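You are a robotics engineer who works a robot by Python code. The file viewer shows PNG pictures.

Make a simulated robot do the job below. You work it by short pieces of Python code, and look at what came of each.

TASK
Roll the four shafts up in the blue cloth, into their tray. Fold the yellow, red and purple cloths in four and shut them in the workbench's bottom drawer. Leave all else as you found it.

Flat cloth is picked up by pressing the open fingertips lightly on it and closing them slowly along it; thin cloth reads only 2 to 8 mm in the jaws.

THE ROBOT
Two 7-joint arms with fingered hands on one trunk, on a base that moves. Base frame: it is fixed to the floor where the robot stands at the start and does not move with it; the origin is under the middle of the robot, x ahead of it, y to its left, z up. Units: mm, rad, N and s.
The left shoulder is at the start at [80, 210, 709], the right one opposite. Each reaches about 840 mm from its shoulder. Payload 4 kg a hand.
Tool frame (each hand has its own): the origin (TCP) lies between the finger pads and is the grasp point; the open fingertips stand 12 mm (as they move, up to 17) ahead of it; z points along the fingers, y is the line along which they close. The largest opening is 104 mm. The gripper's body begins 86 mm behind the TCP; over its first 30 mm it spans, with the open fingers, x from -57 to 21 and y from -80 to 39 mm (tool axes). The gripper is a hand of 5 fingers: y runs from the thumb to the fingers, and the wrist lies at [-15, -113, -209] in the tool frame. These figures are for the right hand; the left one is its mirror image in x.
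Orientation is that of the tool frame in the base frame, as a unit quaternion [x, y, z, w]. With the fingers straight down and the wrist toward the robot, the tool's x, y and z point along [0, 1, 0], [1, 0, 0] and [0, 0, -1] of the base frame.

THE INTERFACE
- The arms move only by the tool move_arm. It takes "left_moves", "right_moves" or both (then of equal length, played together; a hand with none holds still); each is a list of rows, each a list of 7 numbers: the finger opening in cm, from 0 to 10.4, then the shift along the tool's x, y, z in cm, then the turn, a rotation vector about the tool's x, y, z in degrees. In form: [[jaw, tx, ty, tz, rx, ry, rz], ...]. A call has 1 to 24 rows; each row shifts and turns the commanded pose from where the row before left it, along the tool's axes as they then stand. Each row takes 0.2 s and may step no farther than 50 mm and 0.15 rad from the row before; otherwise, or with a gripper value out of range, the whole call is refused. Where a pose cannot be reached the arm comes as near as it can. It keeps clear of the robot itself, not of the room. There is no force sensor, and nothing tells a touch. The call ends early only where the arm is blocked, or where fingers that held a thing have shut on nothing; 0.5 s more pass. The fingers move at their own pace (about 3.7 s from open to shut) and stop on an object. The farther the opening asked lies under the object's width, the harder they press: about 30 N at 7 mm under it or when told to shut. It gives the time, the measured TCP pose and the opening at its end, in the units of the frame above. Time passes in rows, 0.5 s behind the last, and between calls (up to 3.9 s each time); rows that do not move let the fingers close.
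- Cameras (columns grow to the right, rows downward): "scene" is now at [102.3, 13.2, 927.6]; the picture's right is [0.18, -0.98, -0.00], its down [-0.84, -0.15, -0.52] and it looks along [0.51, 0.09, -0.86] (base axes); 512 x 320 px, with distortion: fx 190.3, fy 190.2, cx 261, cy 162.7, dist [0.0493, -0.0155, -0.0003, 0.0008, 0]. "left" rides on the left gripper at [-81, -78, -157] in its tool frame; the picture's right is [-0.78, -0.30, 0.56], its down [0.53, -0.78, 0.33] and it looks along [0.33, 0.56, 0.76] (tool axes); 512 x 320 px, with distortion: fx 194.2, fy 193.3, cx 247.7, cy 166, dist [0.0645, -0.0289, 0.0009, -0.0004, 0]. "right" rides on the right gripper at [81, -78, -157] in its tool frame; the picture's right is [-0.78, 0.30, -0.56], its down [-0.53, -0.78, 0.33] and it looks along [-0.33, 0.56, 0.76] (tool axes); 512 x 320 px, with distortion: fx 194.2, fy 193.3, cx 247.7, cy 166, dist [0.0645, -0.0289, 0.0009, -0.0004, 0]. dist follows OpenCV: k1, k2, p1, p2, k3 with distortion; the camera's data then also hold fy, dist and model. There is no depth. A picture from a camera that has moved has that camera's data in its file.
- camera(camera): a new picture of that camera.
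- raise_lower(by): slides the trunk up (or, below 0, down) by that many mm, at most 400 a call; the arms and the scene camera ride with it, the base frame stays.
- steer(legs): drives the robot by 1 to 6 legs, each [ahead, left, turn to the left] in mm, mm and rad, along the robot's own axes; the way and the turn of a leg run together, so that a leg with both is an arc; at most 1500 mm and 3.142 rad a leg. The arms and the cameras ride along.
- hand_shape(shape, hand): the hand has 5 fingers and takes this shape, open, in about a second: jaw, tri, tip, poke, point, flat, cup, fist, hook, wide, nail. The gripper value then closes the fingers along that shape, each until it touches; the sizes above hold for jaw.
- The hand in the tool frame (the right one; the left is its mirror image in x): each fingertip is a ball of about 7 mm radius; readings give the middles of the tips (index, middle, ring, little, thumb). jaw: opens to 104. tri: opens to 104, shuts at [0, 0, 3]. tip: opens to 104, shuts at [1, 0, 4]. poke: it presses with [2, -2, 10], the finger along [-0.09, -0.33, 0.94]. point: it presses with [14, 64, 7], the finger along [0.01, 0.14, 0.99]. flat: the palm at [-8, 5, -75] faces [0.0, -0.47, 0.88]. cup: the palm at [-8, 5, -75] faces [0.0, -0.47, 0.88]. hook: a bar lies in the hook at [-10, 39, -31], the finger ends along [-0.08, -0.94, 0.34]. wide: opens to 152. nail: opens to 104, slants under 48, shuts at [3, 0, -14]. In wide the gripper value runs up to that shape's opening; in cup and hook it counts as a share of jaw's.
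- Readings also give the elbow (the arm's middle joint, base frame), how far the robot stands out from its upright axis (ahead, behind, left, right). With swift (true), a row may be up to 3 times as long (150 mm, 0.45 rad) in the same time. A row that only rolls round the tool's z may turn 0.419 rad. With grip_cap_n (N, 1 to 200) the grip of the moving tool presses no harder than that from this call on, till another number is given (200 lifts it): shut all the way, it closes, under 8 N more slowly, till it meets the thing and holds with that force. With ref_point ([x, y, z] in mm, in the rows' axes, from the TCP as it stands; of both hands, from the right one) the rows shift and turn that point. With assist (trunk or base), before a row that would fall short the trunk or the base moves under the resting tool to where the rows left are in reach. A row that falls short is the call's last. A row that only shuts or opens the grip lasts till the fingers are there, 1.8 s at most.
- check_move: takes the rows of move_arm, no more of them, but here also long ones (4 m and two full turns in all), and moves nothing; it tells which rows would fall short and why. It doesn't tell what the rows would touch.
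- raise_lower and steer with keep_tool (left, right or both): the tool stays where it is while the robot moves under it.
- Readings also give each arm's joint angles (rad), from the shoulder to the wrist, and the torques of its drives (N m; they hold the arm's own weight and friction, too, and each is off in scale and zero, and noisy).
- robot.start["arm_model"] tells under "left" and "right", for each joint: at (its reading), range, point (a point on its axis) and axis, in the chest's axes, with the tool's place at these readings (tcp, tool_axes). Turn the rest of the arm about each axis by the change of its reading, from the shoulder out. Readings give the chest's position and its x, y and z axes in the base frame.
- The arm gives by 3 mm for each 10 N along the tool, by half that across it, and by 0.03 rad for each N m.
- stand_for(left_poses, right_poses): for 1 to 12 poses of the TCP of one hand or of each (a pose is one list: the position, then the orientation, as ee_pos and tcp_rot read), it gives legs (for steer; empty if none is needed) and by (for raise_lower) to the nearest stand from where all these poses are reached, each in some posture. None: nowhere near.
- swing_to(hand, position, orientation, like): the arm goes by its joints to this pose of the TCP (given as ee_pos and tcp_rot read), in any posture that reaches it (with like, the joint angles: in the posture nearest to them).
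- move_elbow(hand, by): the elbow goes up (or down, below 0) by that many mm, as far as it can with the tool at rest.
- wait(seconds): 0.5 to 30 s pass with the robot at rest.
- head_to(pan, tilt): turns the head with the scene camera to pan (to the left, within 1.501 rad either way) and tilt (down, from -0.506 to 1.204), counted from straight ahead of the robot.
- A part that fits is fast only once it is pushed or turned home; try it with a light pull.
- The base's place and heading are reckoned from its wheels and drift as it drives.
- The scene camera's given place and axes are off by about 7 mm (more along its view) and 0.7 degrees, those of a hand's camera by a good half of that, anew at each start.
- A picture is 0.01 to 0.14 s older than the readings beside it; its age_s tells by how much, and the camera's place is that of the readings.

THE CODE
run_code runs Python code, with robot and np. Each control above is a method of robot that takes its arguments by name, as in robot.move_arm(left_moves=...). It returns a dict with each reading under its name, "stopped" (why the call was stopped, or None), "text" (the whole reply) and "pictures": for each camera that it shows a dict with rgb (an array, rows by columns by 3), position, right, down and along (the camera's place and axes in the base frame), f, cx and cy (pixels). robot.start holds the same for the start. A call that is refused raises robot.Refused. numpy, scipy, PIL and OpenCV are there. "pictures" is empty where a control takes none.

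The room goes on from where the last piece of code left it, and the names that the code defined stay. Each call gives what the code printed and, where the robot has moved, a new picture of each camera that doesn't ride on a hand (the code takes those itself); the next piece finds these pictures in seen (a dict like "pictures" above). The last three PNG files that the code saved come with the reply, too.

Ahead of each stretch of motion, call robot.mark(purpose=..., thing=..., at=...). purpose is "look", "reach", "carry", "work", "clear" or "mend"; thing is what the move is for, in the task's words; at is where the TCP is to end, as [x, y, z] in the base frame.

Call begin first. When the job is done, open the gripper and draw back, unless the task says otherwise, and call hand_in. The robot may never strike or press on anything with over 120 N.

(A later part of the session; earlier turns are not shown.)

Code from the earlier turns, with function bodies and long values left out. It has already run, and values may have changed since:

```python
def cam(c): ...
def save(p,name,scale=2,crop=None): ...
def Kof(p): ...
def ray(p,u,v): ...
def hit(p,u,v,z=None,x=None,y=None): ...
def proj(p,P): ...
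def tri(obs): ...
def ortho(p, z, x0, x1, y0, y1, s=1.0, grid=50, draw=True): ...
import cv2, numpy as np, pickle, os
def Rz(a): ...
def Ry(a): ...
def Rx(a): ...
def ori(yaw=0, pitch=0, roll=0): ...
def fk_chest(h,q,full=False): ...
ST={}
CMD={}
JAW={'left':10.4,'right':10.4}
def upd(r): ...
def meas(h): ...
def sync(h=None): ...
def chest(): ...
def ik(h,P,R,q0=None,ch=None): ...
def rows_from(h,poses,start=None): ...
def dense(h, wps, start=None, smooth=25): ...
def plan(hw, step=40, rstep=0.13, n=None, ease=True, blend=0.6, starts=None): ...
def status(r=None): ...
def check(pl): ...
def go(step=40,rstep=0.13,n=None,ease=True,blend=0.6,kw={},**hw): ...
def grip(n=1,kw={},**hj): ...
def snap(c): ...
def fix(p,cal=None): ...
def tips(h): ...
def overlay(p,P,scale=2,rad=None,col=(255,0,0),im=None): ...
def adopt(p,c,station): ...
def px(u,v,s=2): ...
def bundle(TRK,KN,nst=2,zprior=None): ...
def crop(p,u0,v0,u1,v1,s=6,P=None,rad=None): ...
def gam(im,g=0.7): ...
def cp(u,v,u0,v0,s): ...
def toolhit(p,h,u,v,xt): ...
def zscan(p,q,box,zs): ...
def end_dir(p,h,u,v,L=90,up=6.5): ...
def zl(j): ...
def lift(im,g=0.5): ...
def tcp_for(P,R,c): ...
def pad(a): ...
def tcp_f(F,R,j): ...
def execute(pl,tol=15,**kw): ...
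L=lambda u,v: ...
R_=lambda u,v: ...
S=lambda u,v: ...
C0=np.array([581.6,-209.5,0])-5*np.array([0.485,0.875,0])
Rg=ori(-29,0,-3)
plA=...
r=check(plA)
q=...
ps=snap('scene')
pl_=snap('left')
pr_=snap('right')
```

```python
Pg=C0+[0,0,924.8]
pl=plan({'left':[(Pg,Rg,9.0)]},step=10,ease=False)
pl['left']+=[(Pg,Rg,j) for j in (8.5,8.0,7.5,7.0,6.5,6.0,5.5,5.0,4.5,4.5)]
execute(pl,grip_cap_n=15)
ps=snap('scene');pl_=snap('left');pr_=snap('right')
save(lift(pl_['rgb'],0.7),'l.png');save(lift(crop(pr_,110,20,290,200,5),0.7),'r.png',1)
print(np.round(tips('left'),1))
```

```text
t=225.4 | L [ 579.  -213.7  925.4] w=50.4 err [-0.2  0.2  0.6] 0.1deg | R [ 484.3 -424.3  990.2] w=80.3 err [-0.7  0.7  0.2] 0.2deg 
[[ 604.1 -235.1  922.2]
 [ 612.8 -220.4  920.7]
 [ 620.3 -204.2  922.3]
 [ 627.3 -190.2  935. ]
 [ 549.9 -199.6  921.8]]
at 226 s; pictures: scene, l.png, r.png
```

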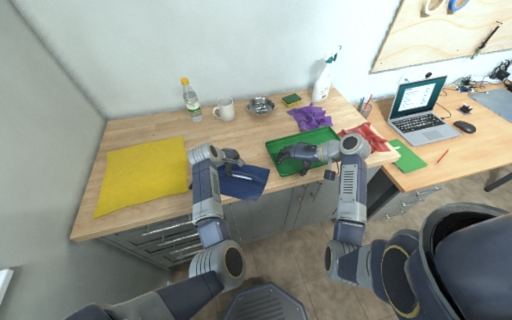

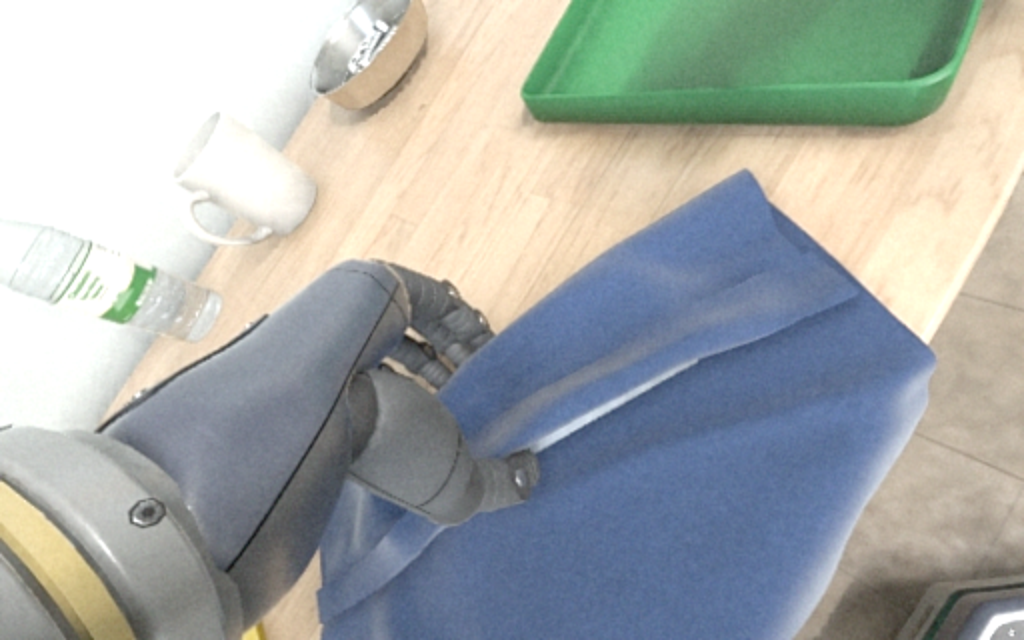

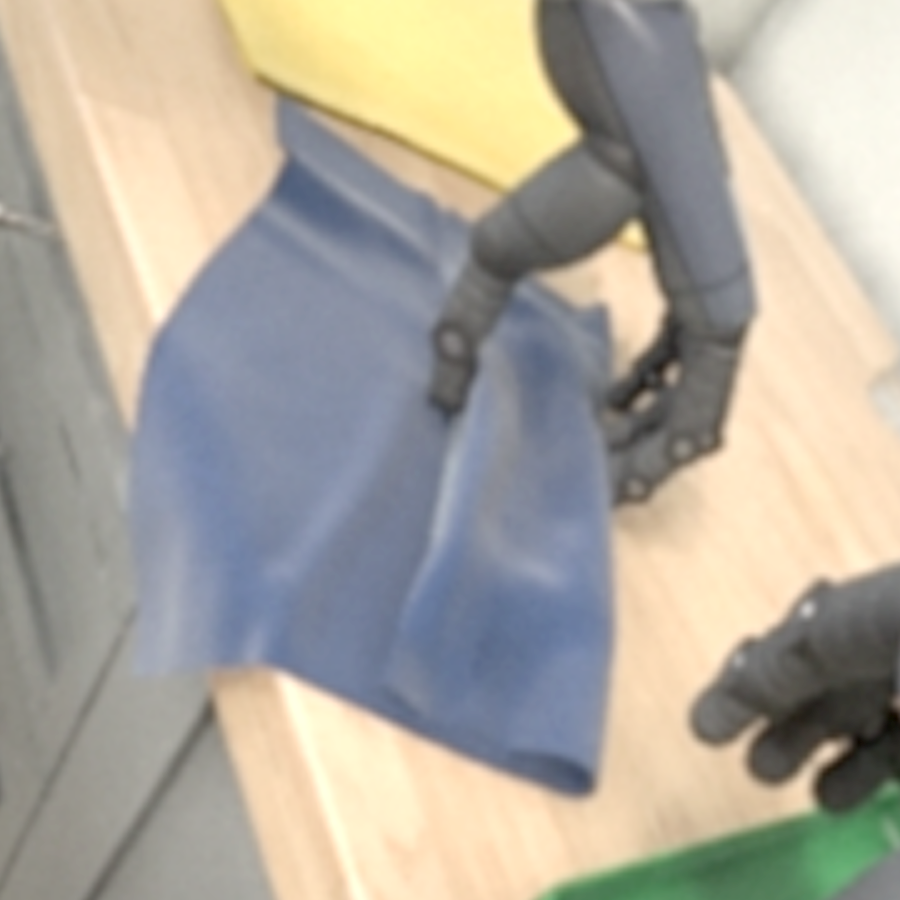

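```python
robot.mark(purpose='work',thing='shafts in the blue cloth',at=[540,-208,925])
Rg2=ori(2,0,-3)
pl=plan({'left':[([540,-208,924.8],Rg2,3.0)]},n=10)
check(pl)
execute(pl)
ps=snap('scene');pl_=snap('left');pr_=snap('right')
save(lift(ortho(ps,911,380,720,-420,60,1.8)),'s.png',1)
save(lift(pl_['rgb'],0.7),'l.png');save(lift(crop(pr_,90,20,290,200,5),0.7),'r.png',1)
print(np.round(tips('left'),1))
```

```text
10 rows; every row is in reach
left fingertips at the last pose, as now bent (base frame): [[573.0, -213.0, 921.0], [572.0, -196.0, 920.0], [570.0, -179.0, 922.0], [568.0, -164.0, 935.0], [508.0, -210.0, 922.0]]
t=228.0 | L [ 540.  -208.   926.5] w=49.0 err [0.  0.  1.7] 0.4deg | R [ 484.3 -424.5  990.2] w=80.3 err [-0.7  0.5  0.2] 0.2deg 
[[ 572.  -212.6  922.4]
 [ 571.2 -196.4  922. ]
 [ 569.5 -178.7  924.9]
 [ 567.3 -163.6  936.8]
 [ 509.4 -210.3  924. ]]
at 228 s; pictures: scene, s.png, l.png, r.png
```

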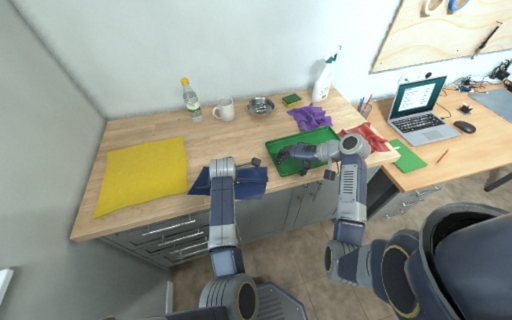

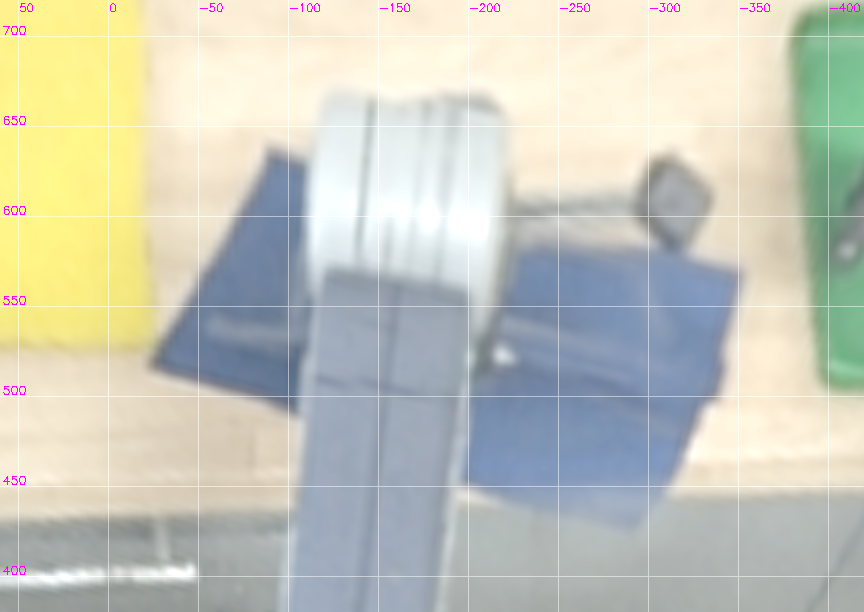

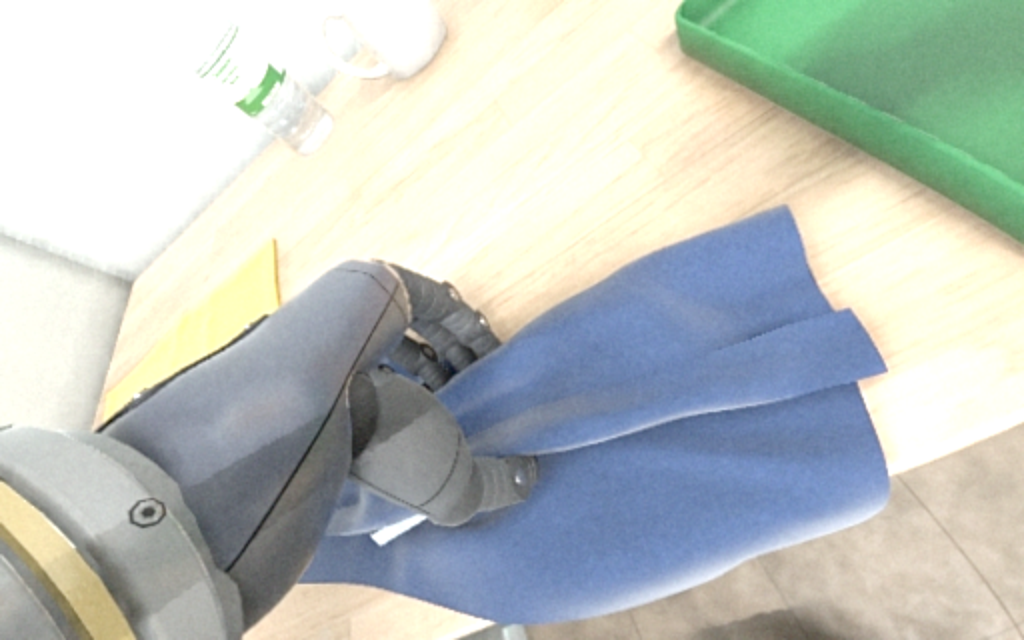

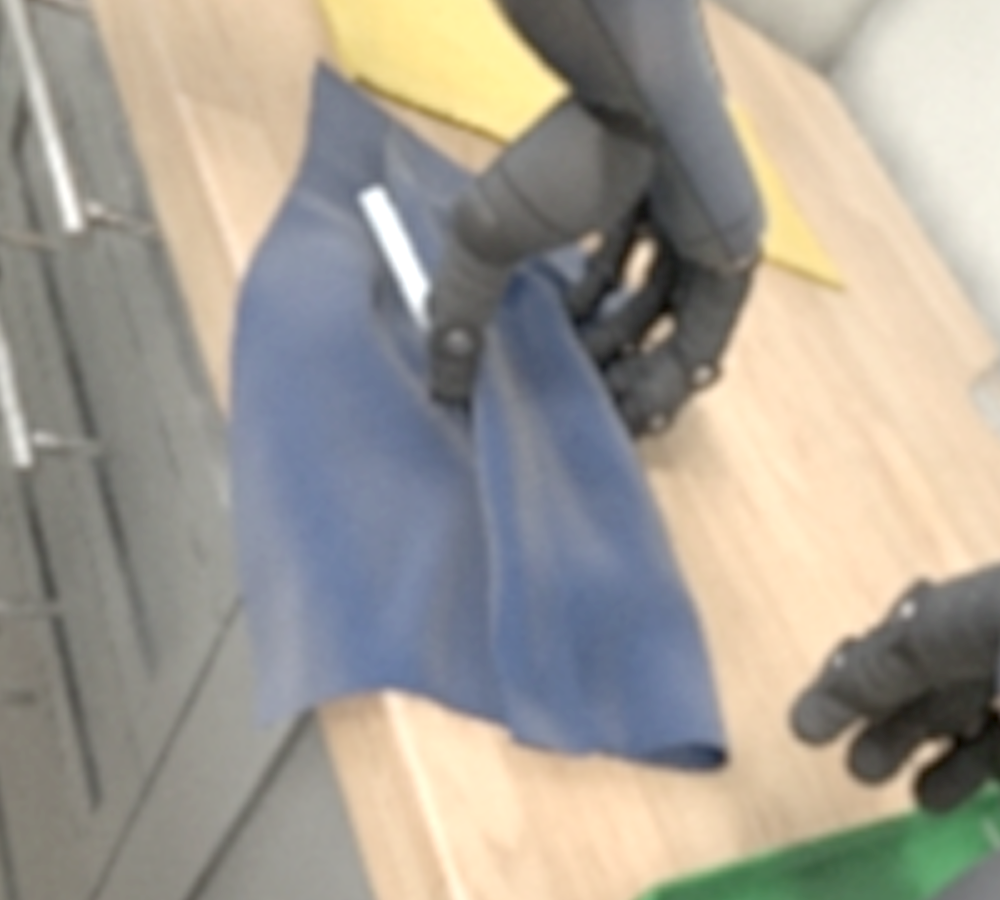

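```python
save(lift(ortho(pl_,915,380,720,-420,60,1.8),0.7),'l.png',1)
save(lift(ortho(pr_,915,380,720,-420,60,1.8),0.7),'r.png',1)
save(lift(crop(ps,170,140,290,215,8),0.6),'s.png',1)
X,res=tri([(pl_,*px(376,541)),(pr_,*cp(370,190,90,20,5))]);print(X,res)
print(hit(pl_,*px(420,518),z=X[2]),hit(pr_,*cp(425,310,90,20,5),z=X[2]))
```

```text
[ 505.668 -116.478  922.916] [1.7 1.7]
[ 507.732 -147.831  922.916] [ 508.362 -172.738  922.916]
at 228 s; pictures: l.png, r.png, s.png
```

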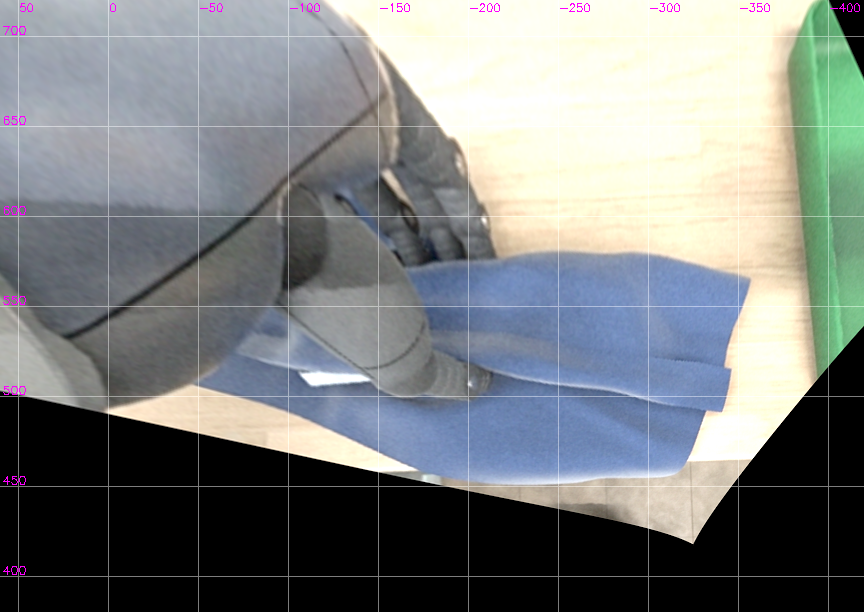

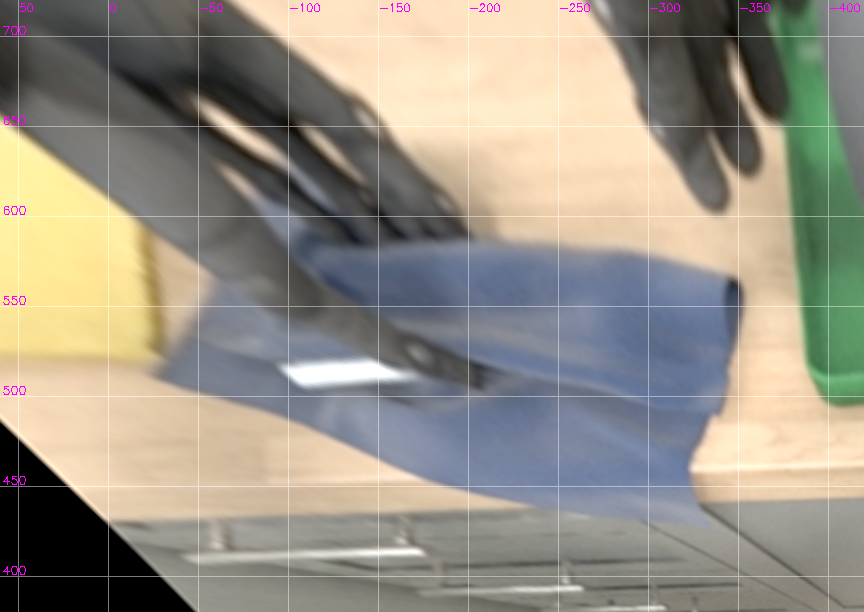

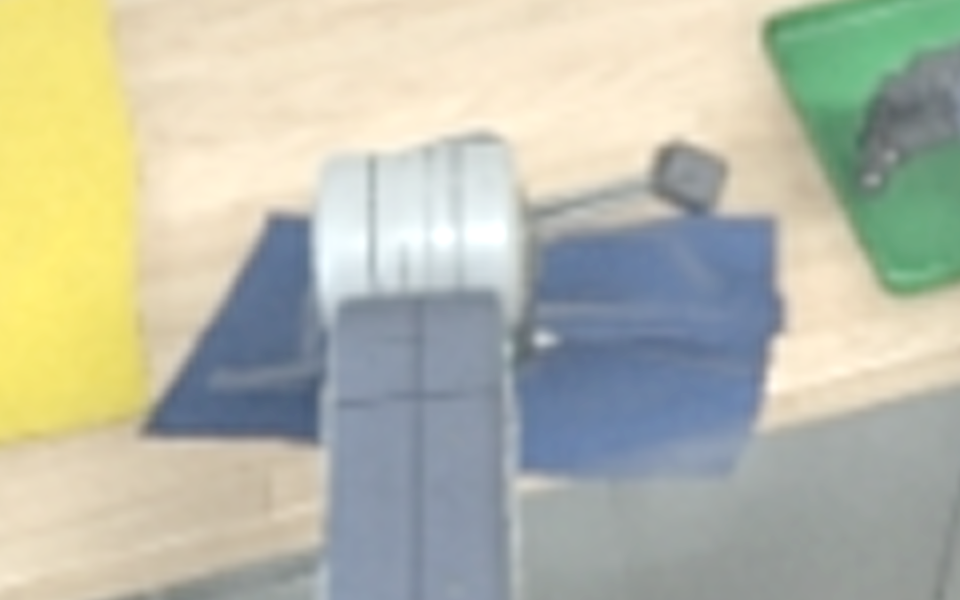

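```python
robot.mark(purpose='mend',thing='shafts in the blue cloth',at=[500,-194,958])
Pn=CMD['left'][0]
pl={'left':[(Pn+[0,0,1],Rg2,5.6),(Pn+[0,0,2],Rg2,6.2),(Pn+[0,0,5],Rg2,6.6)]}
p2=plan({'left':[(Pn+[0,0,32],Rg2,6.6),([500,-194,960],ori(-19,-15,-3),4.6)]},step=[14,16],starts={'left':pl['left'][-1]})
pl['left']+=p2['left']
check(pl)
try: execute(pl,grip_cap_n=30)
except RuntimeError as e: print(e)
ps=snap('scene');pl_=snap('left');pr_=snap('right')
save(lift(ortho(ps,915,380,720,-420,60,1.8)),'s.png',1)
save(lift(pl_['rgb'],0.7),'l.png');save(lift(crop(pr_,90,20,290,200,5),0.7),'r.png',1)
print(np.round(tips('left'),1))
```

```text
10 rows; every row is in reach
left fingertips at the last pose, as now bent (base frame): [[528.0, -210.0, 965.0], [533.0, -195.0, 964.0], [536.0, -177.0, 966.0], [538.0, -161.0, 977.0], [472.0, -186.0, 949.0]]
t=230.7 | L [ 499.8 -193.7  960.1] w=45.7 err [-0.2  0.3  0.1] 0.3deg | R [ 484.6 -424.4  990.5] w=80.3 err [-0.4  0.6  0.5] 0.3deg 
[[ 526.2 -210.7  964.4]
 [ 531.3 -192.7  963.6]
 [ 537.5 -178.4  967.1]
 [ 541.4 -162.3  977.3]
 [ 471.7 -184.8  948.6]]
at 231 s; pictures: scene, s.png, l.png, r.png
```

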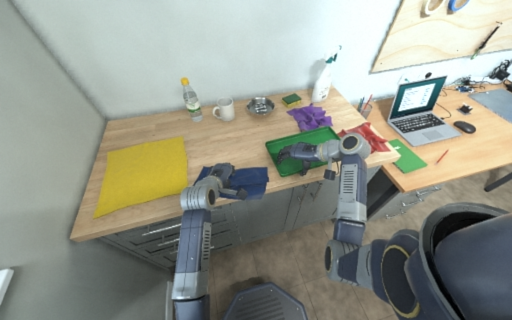

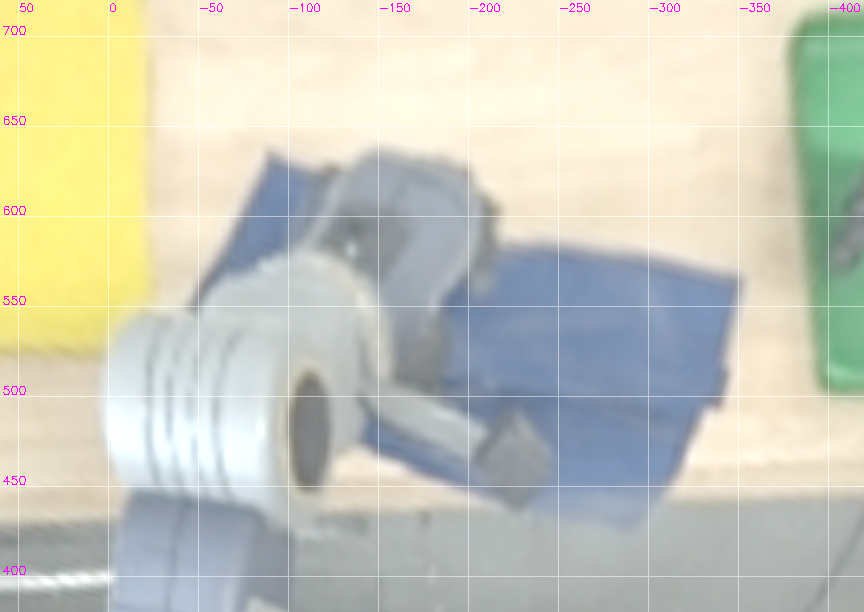

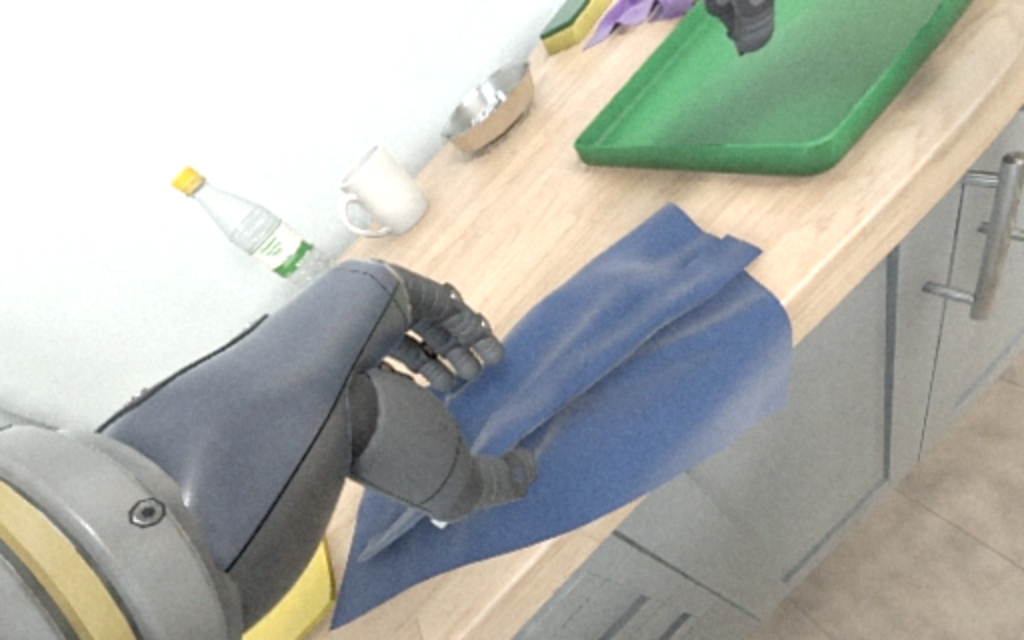

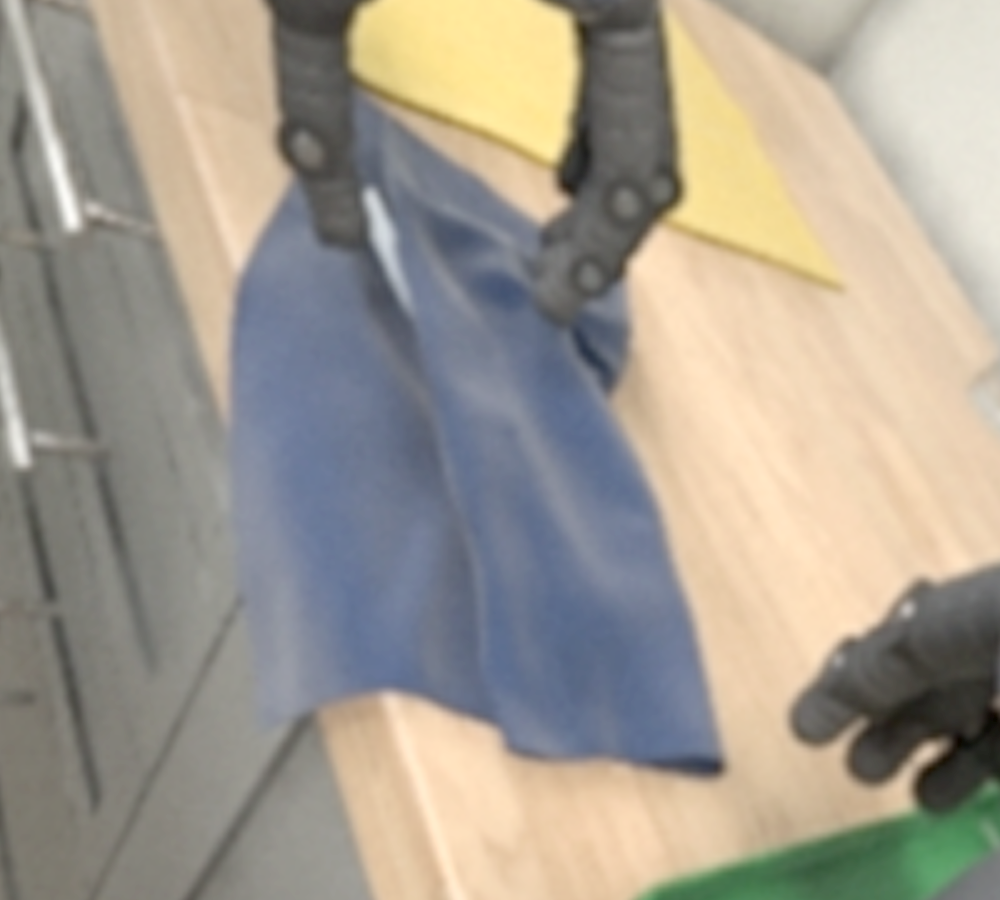

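```python
def edge_tri(pa,pts_a,pb,pts_b):
    # for each point in picture a, the height at which its ray meets the polyline of picture b
    out=[]
    B=np.array(pts_b,float);Bd=np.concatenate([np.linspace(B[i],B[i+1],40) for i in range(len(B)-1)])
    for u,v in pts_a:
        zs=np.arange(895,960,0.5);X=np.array([hit(pa,u,v,z=z) for z in zs]);uv=proj(pb,X)
        d=np.linalg.norm(uv[:,None]-Bd[None],axis=2).min(1);k=d.argmin();out.append((np.round(X[k],1),round(d[k],1)))
    return out
A=[px(*q) for q in [(730,281),(670,325),(620,360),(570,400),(520,440)]]
B=[cp(*q,90,20,5) for q in [(508,745),(482,670),(478,590),(462,530),(440,450),(425,370),(412,310),(392,225)]]
for o in edge_tri(pl_,A,pr_,B):print(o)
save(lift(ortho(pl_,915,400,680,-380,0,2.4),0.7),'l.png',1)
save(lift(ortho(pr_,915,400,680,-380,0,2.4),0.7),'r.png',1)
save(lift(crop(pl_,160,90,410,320,4),0.7),'s.png',1)
```

```text
(array([ 483.7, -317.5,  923.5]), np.float64(0.1))
(array([ 497.2, -286.9,  912.5]), np.float64(0.0))
(array([ 485.6, -251.2,  936. ]), np.float64(0.1))
(array([ 492.5, -219.7,  932. ]), np.float64(0.1))
(array([ 497.9, -185.7,  930.5]), np.float64(0.1))
at 231 s; pictures: l.png, r.png, s.png
```

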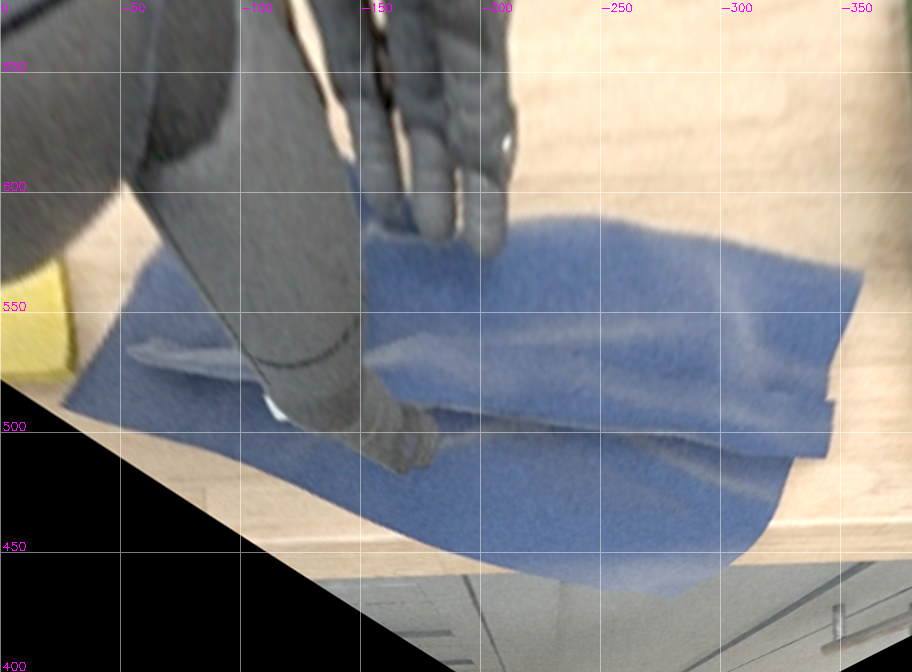

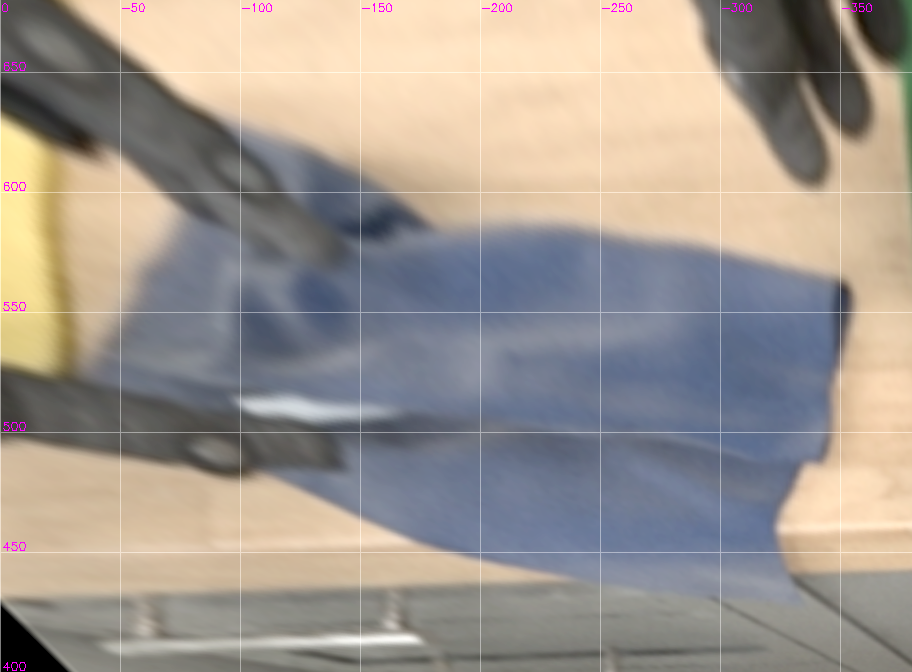

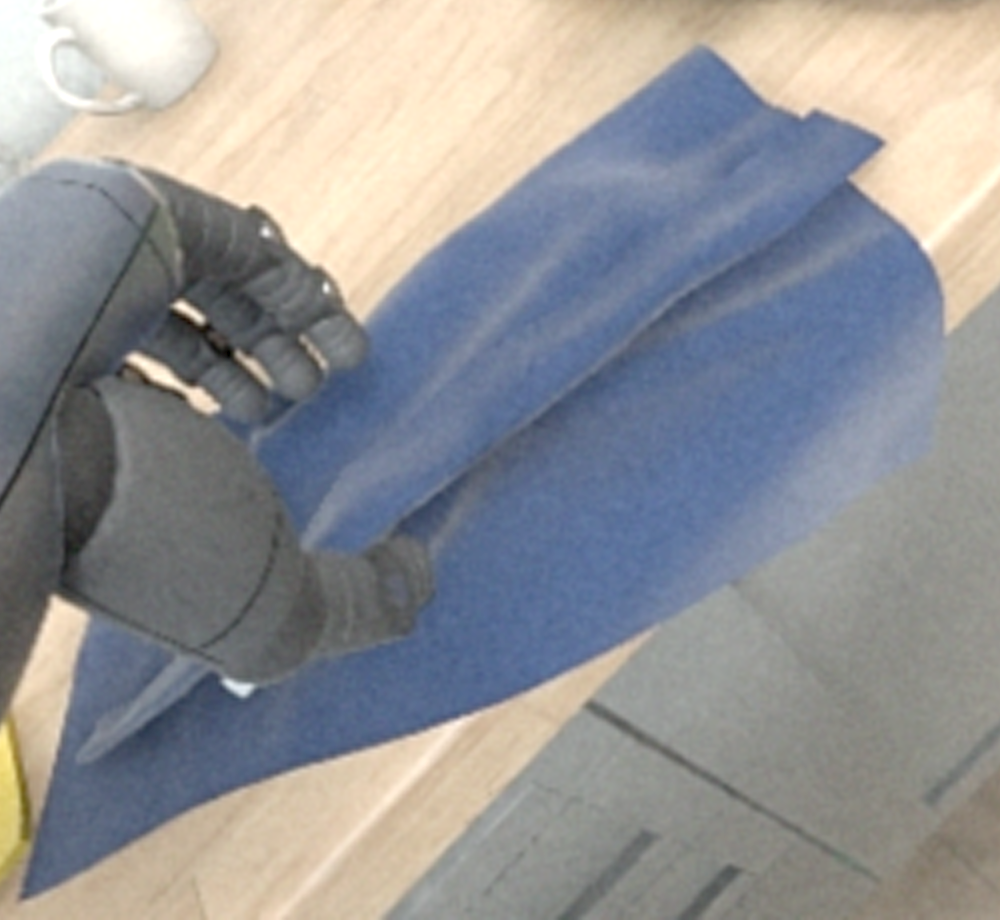

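```python
def thumb_pose(T,dx,dz,yaw,roll=-3,h='left'):
    d=np.hypot(dx,dz);w=d-16.5;Rm=ori(yaw,-np.degrees(np.arctan2(dz,dx)),roll)
    return (np.array(T,float)-Rm@np.array([0.3 if h=='left' else 0,-(w/2+9),3.6]),Rm,w/10)
robot.mark(purpose='work',thing='shafts in the blue cloth',at=[513,-213,921])
p1=plan({'left':[thumb_pose([470,-200,921],46,17,-3)]},n=4)['left']
p1+=[thumb_pose([470,-200,z],dx,dz,-3) for z,dx,dz in [(918,42,16),(916,38,14),(914.5,35,11),(914,32,8.5),(914,30,6.5)]]
N=14
p1+=[thumb_pose([470,-200,914],30+60*k/N,6.5,-3-14*min(1,k/9)) for k in range(1,N+1)]
pl={'left':p1};check(pl)
try: execute(pl,grip_cap_n=30)
except RuntimeError as e: print(e)
ps=snap('scene');pl_=snap('left');pr_=snap('right')
save(lift(ortho(ps,915,380,720,-420,60,1.8)),'s.png',1)
save(lift(pl_['rgb'],0.7),'l.png');save(lift(crop(pr_,90,20,290,200,5),0.7),'r.png',1)
print(np.round(tips('left'),1))
```

```text
23 rows; every row is in reach
left fingertips at the last pose, as now bent (base frame): [[540.0, -228.0, 919.0], [545.0, -212.0, 918.0], [551.0, -197.0, 922.0], [556.0, -181.0, 933.0], [484.0, -205.0, 915.0]]
t=235.8 | L [ 512.6 -214.3  925.2] w=73.8 err [-0.9 -0.9  4.3] 0.3deg | R [ 484.  -424.4  990.8] w=80.3 err [-1.   0.6  0.8] 0.1deg 
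[[ 552.7 -233.2  924.9]
 [ 558.5 -217.1  924. ]
 [ 563.7 -201.7  927.2]
 [ 568.6 -187.1  940.2]
 [ 470.9 -201.6  919.3]]
at 236 s; pictures: scene, s.png, l.png, r.png
```

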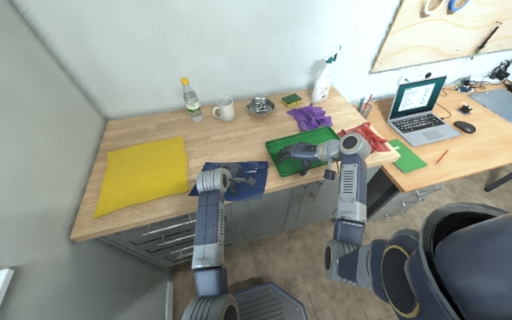

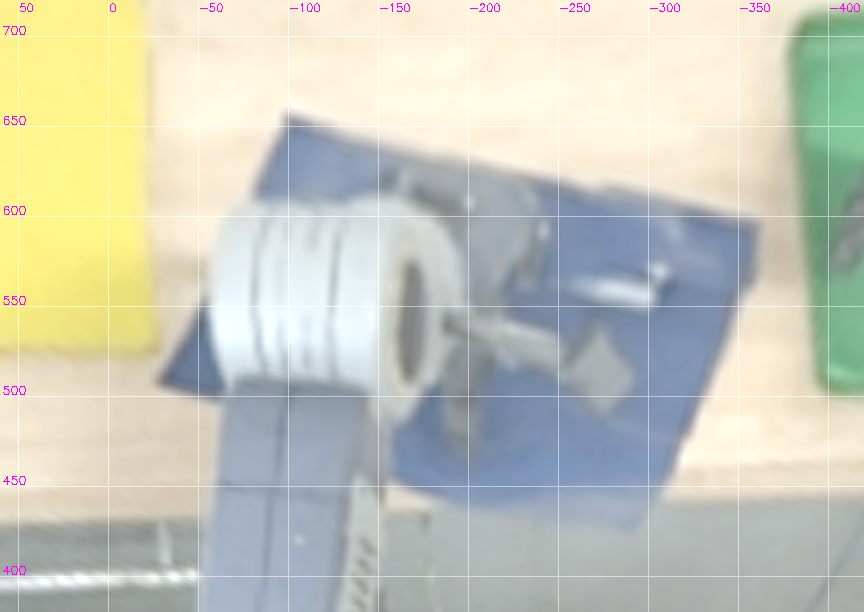

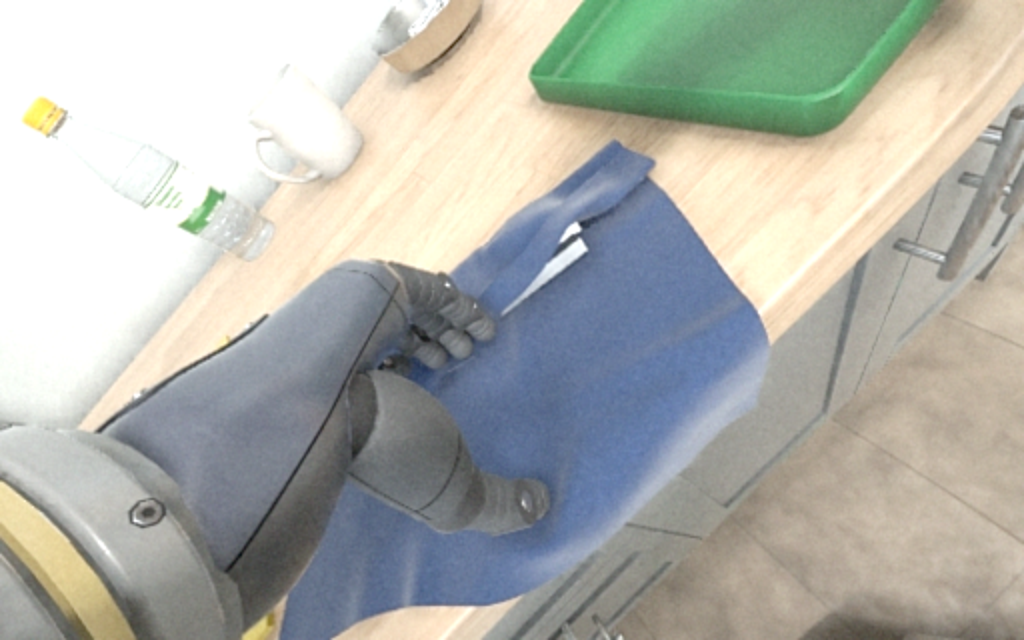

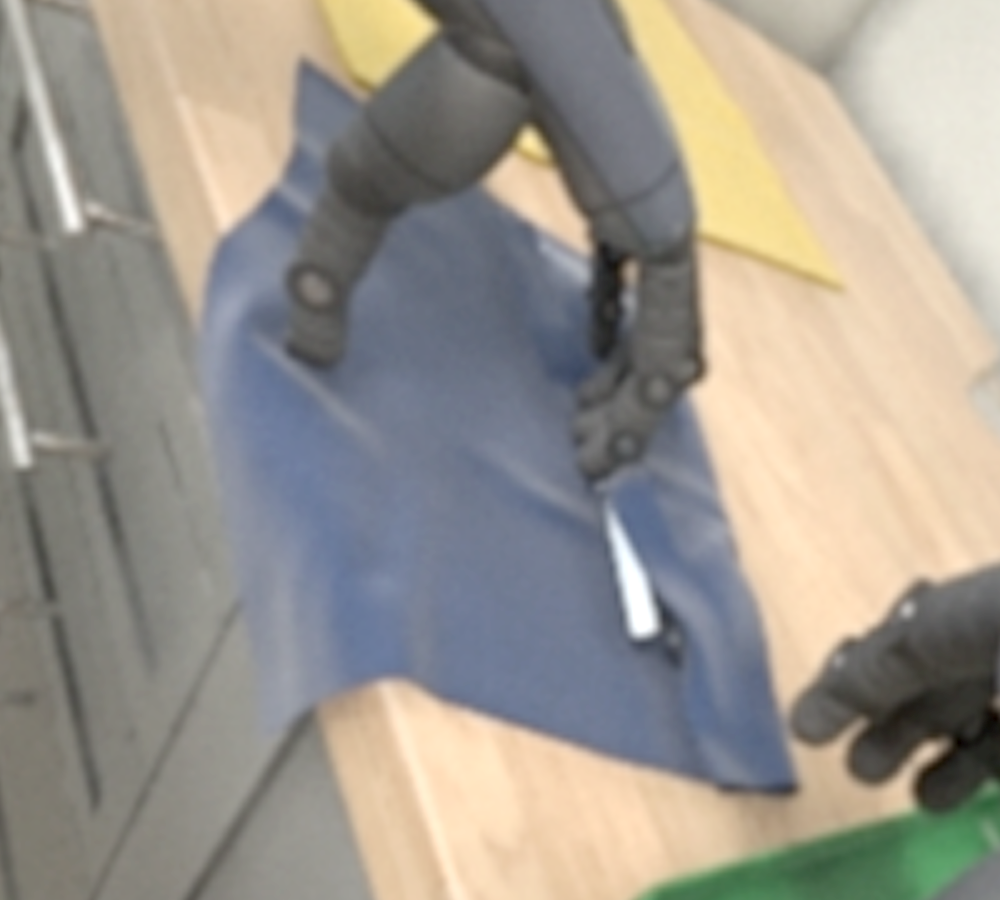

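```python
save(lift(ortho(pl_,920,420,700,-400,0,2.4),0.7),'l.png',1)
save(lift(ortho(pr_,920,420,700,-400,0,2.4),0.7),'r.png',1)
save(lift(crop(pl_,200,55,350,200,6),0.7),'s.png',1)
print(tri([(pl_,*px(587,250)),(pr_,*cp(632,640,90,20,5))]),tri([(pl_,*px(580,231)),(pr_,*cp(672,660,90,20,5))]))
```

```text
(array([ 546.131, -302.4  ,  916.819]), array([1.3, 1.3])) (array([ 560.39 , -309.307,  916.119]), array([1.2, 1.2]))
at 236 s; pictures: l.png, r.png, s.png
```

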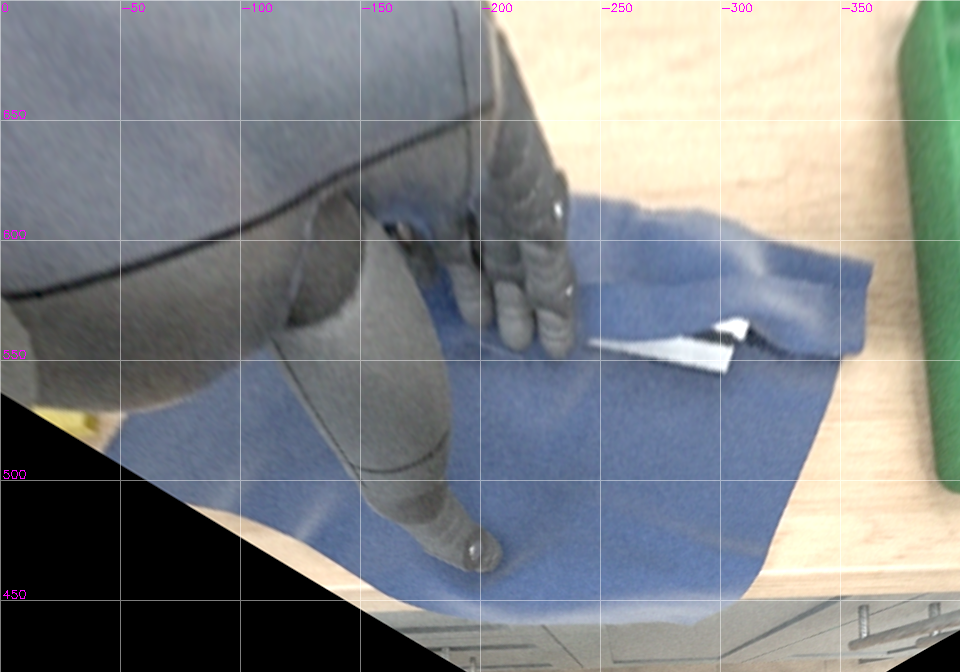

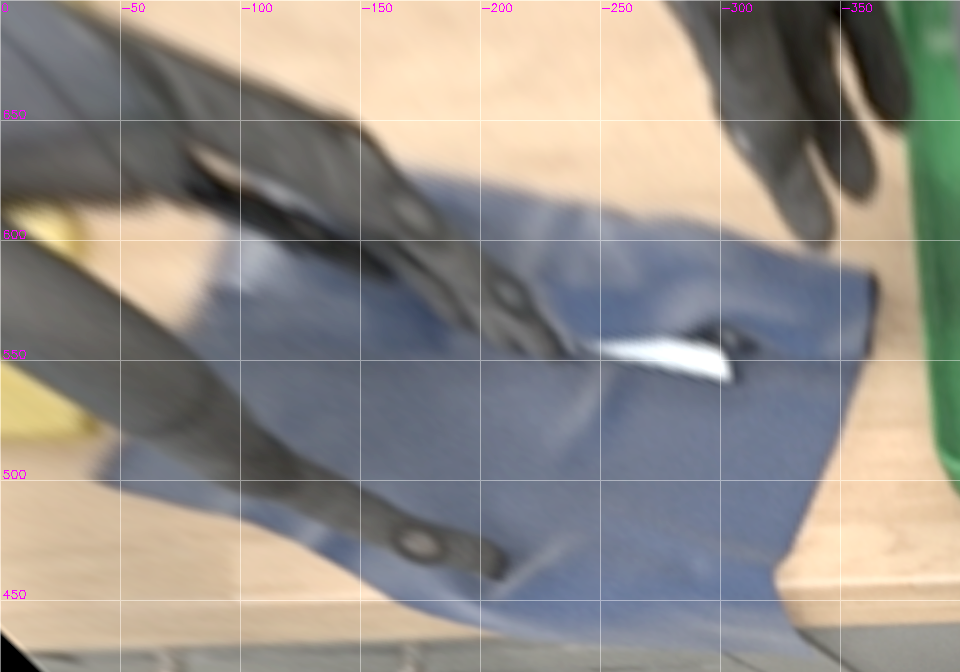

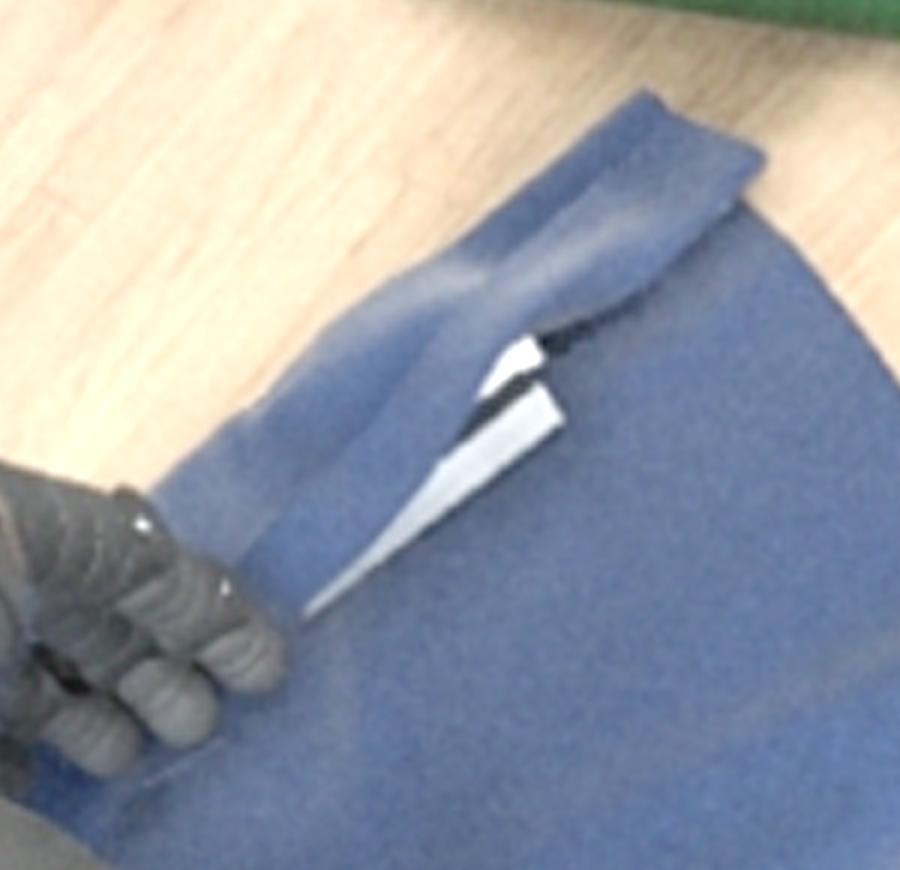

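```python
robot.mark(purpose='work',thing='shafts in the blue cloth',at=[553,-239,921])
P0,R0=CMD['left'];c=np.array([619,-95,0.]);w0=JAW['left']
ws=np.r_[0.5,np.ones(6),0.5];an=np.cumsum(ws)/ws.sum()*17.5
pl={'left':[(c+Rz(a)@(P0-c),Rz(a)@R0,w0) for a in an]}
check(pl)
try: execute(pl)
except RuntimeError as e: print(e)
ps=snap('scene');pl_=snap('left');pr_=snap('right')
save(lift(ortho(ps,915,380,720,-420,60,1.8)),'s.png',1)
save(lift(ortho(pl_,915,420,720,-420,0,2.2),0.7),'l.png',1)
save(lift(ortho(pr_,915,420,720,-420,0,2.2),0.7),'r.png',1)
print(np.round(tips('left'),1))
```

```text
8 rows; every row is in reach
left fingertips at the last pose, as now bent (base frame): [[599.0, -246.0, 920.0], [599.0, -229.0, 919.0], [599.0, -212.0, 923.0], [597.0, -196.0, 935.0], [509.0, -240.0, 914.0]]
t=238.2 | L [ 553.3 -240.4  925.2] w=71.6 err [-0.7 -0.7  4.3] 0.5deg | R [ 484.1 -424.6  990.7] w=80.3 err [-0.9  0.4  0.7] 0.2deg 
[[ 597.3 -246.2  925. ]
 [ 597.9 -229.1  924.2]
 [ 598.  -212.4  927.3]
 [ 597.5 -197.4  940.8]
 [ 508.6 -240.5  918.3]]
at 238 s; pictures: scene, s.png, l.png, r.png
```

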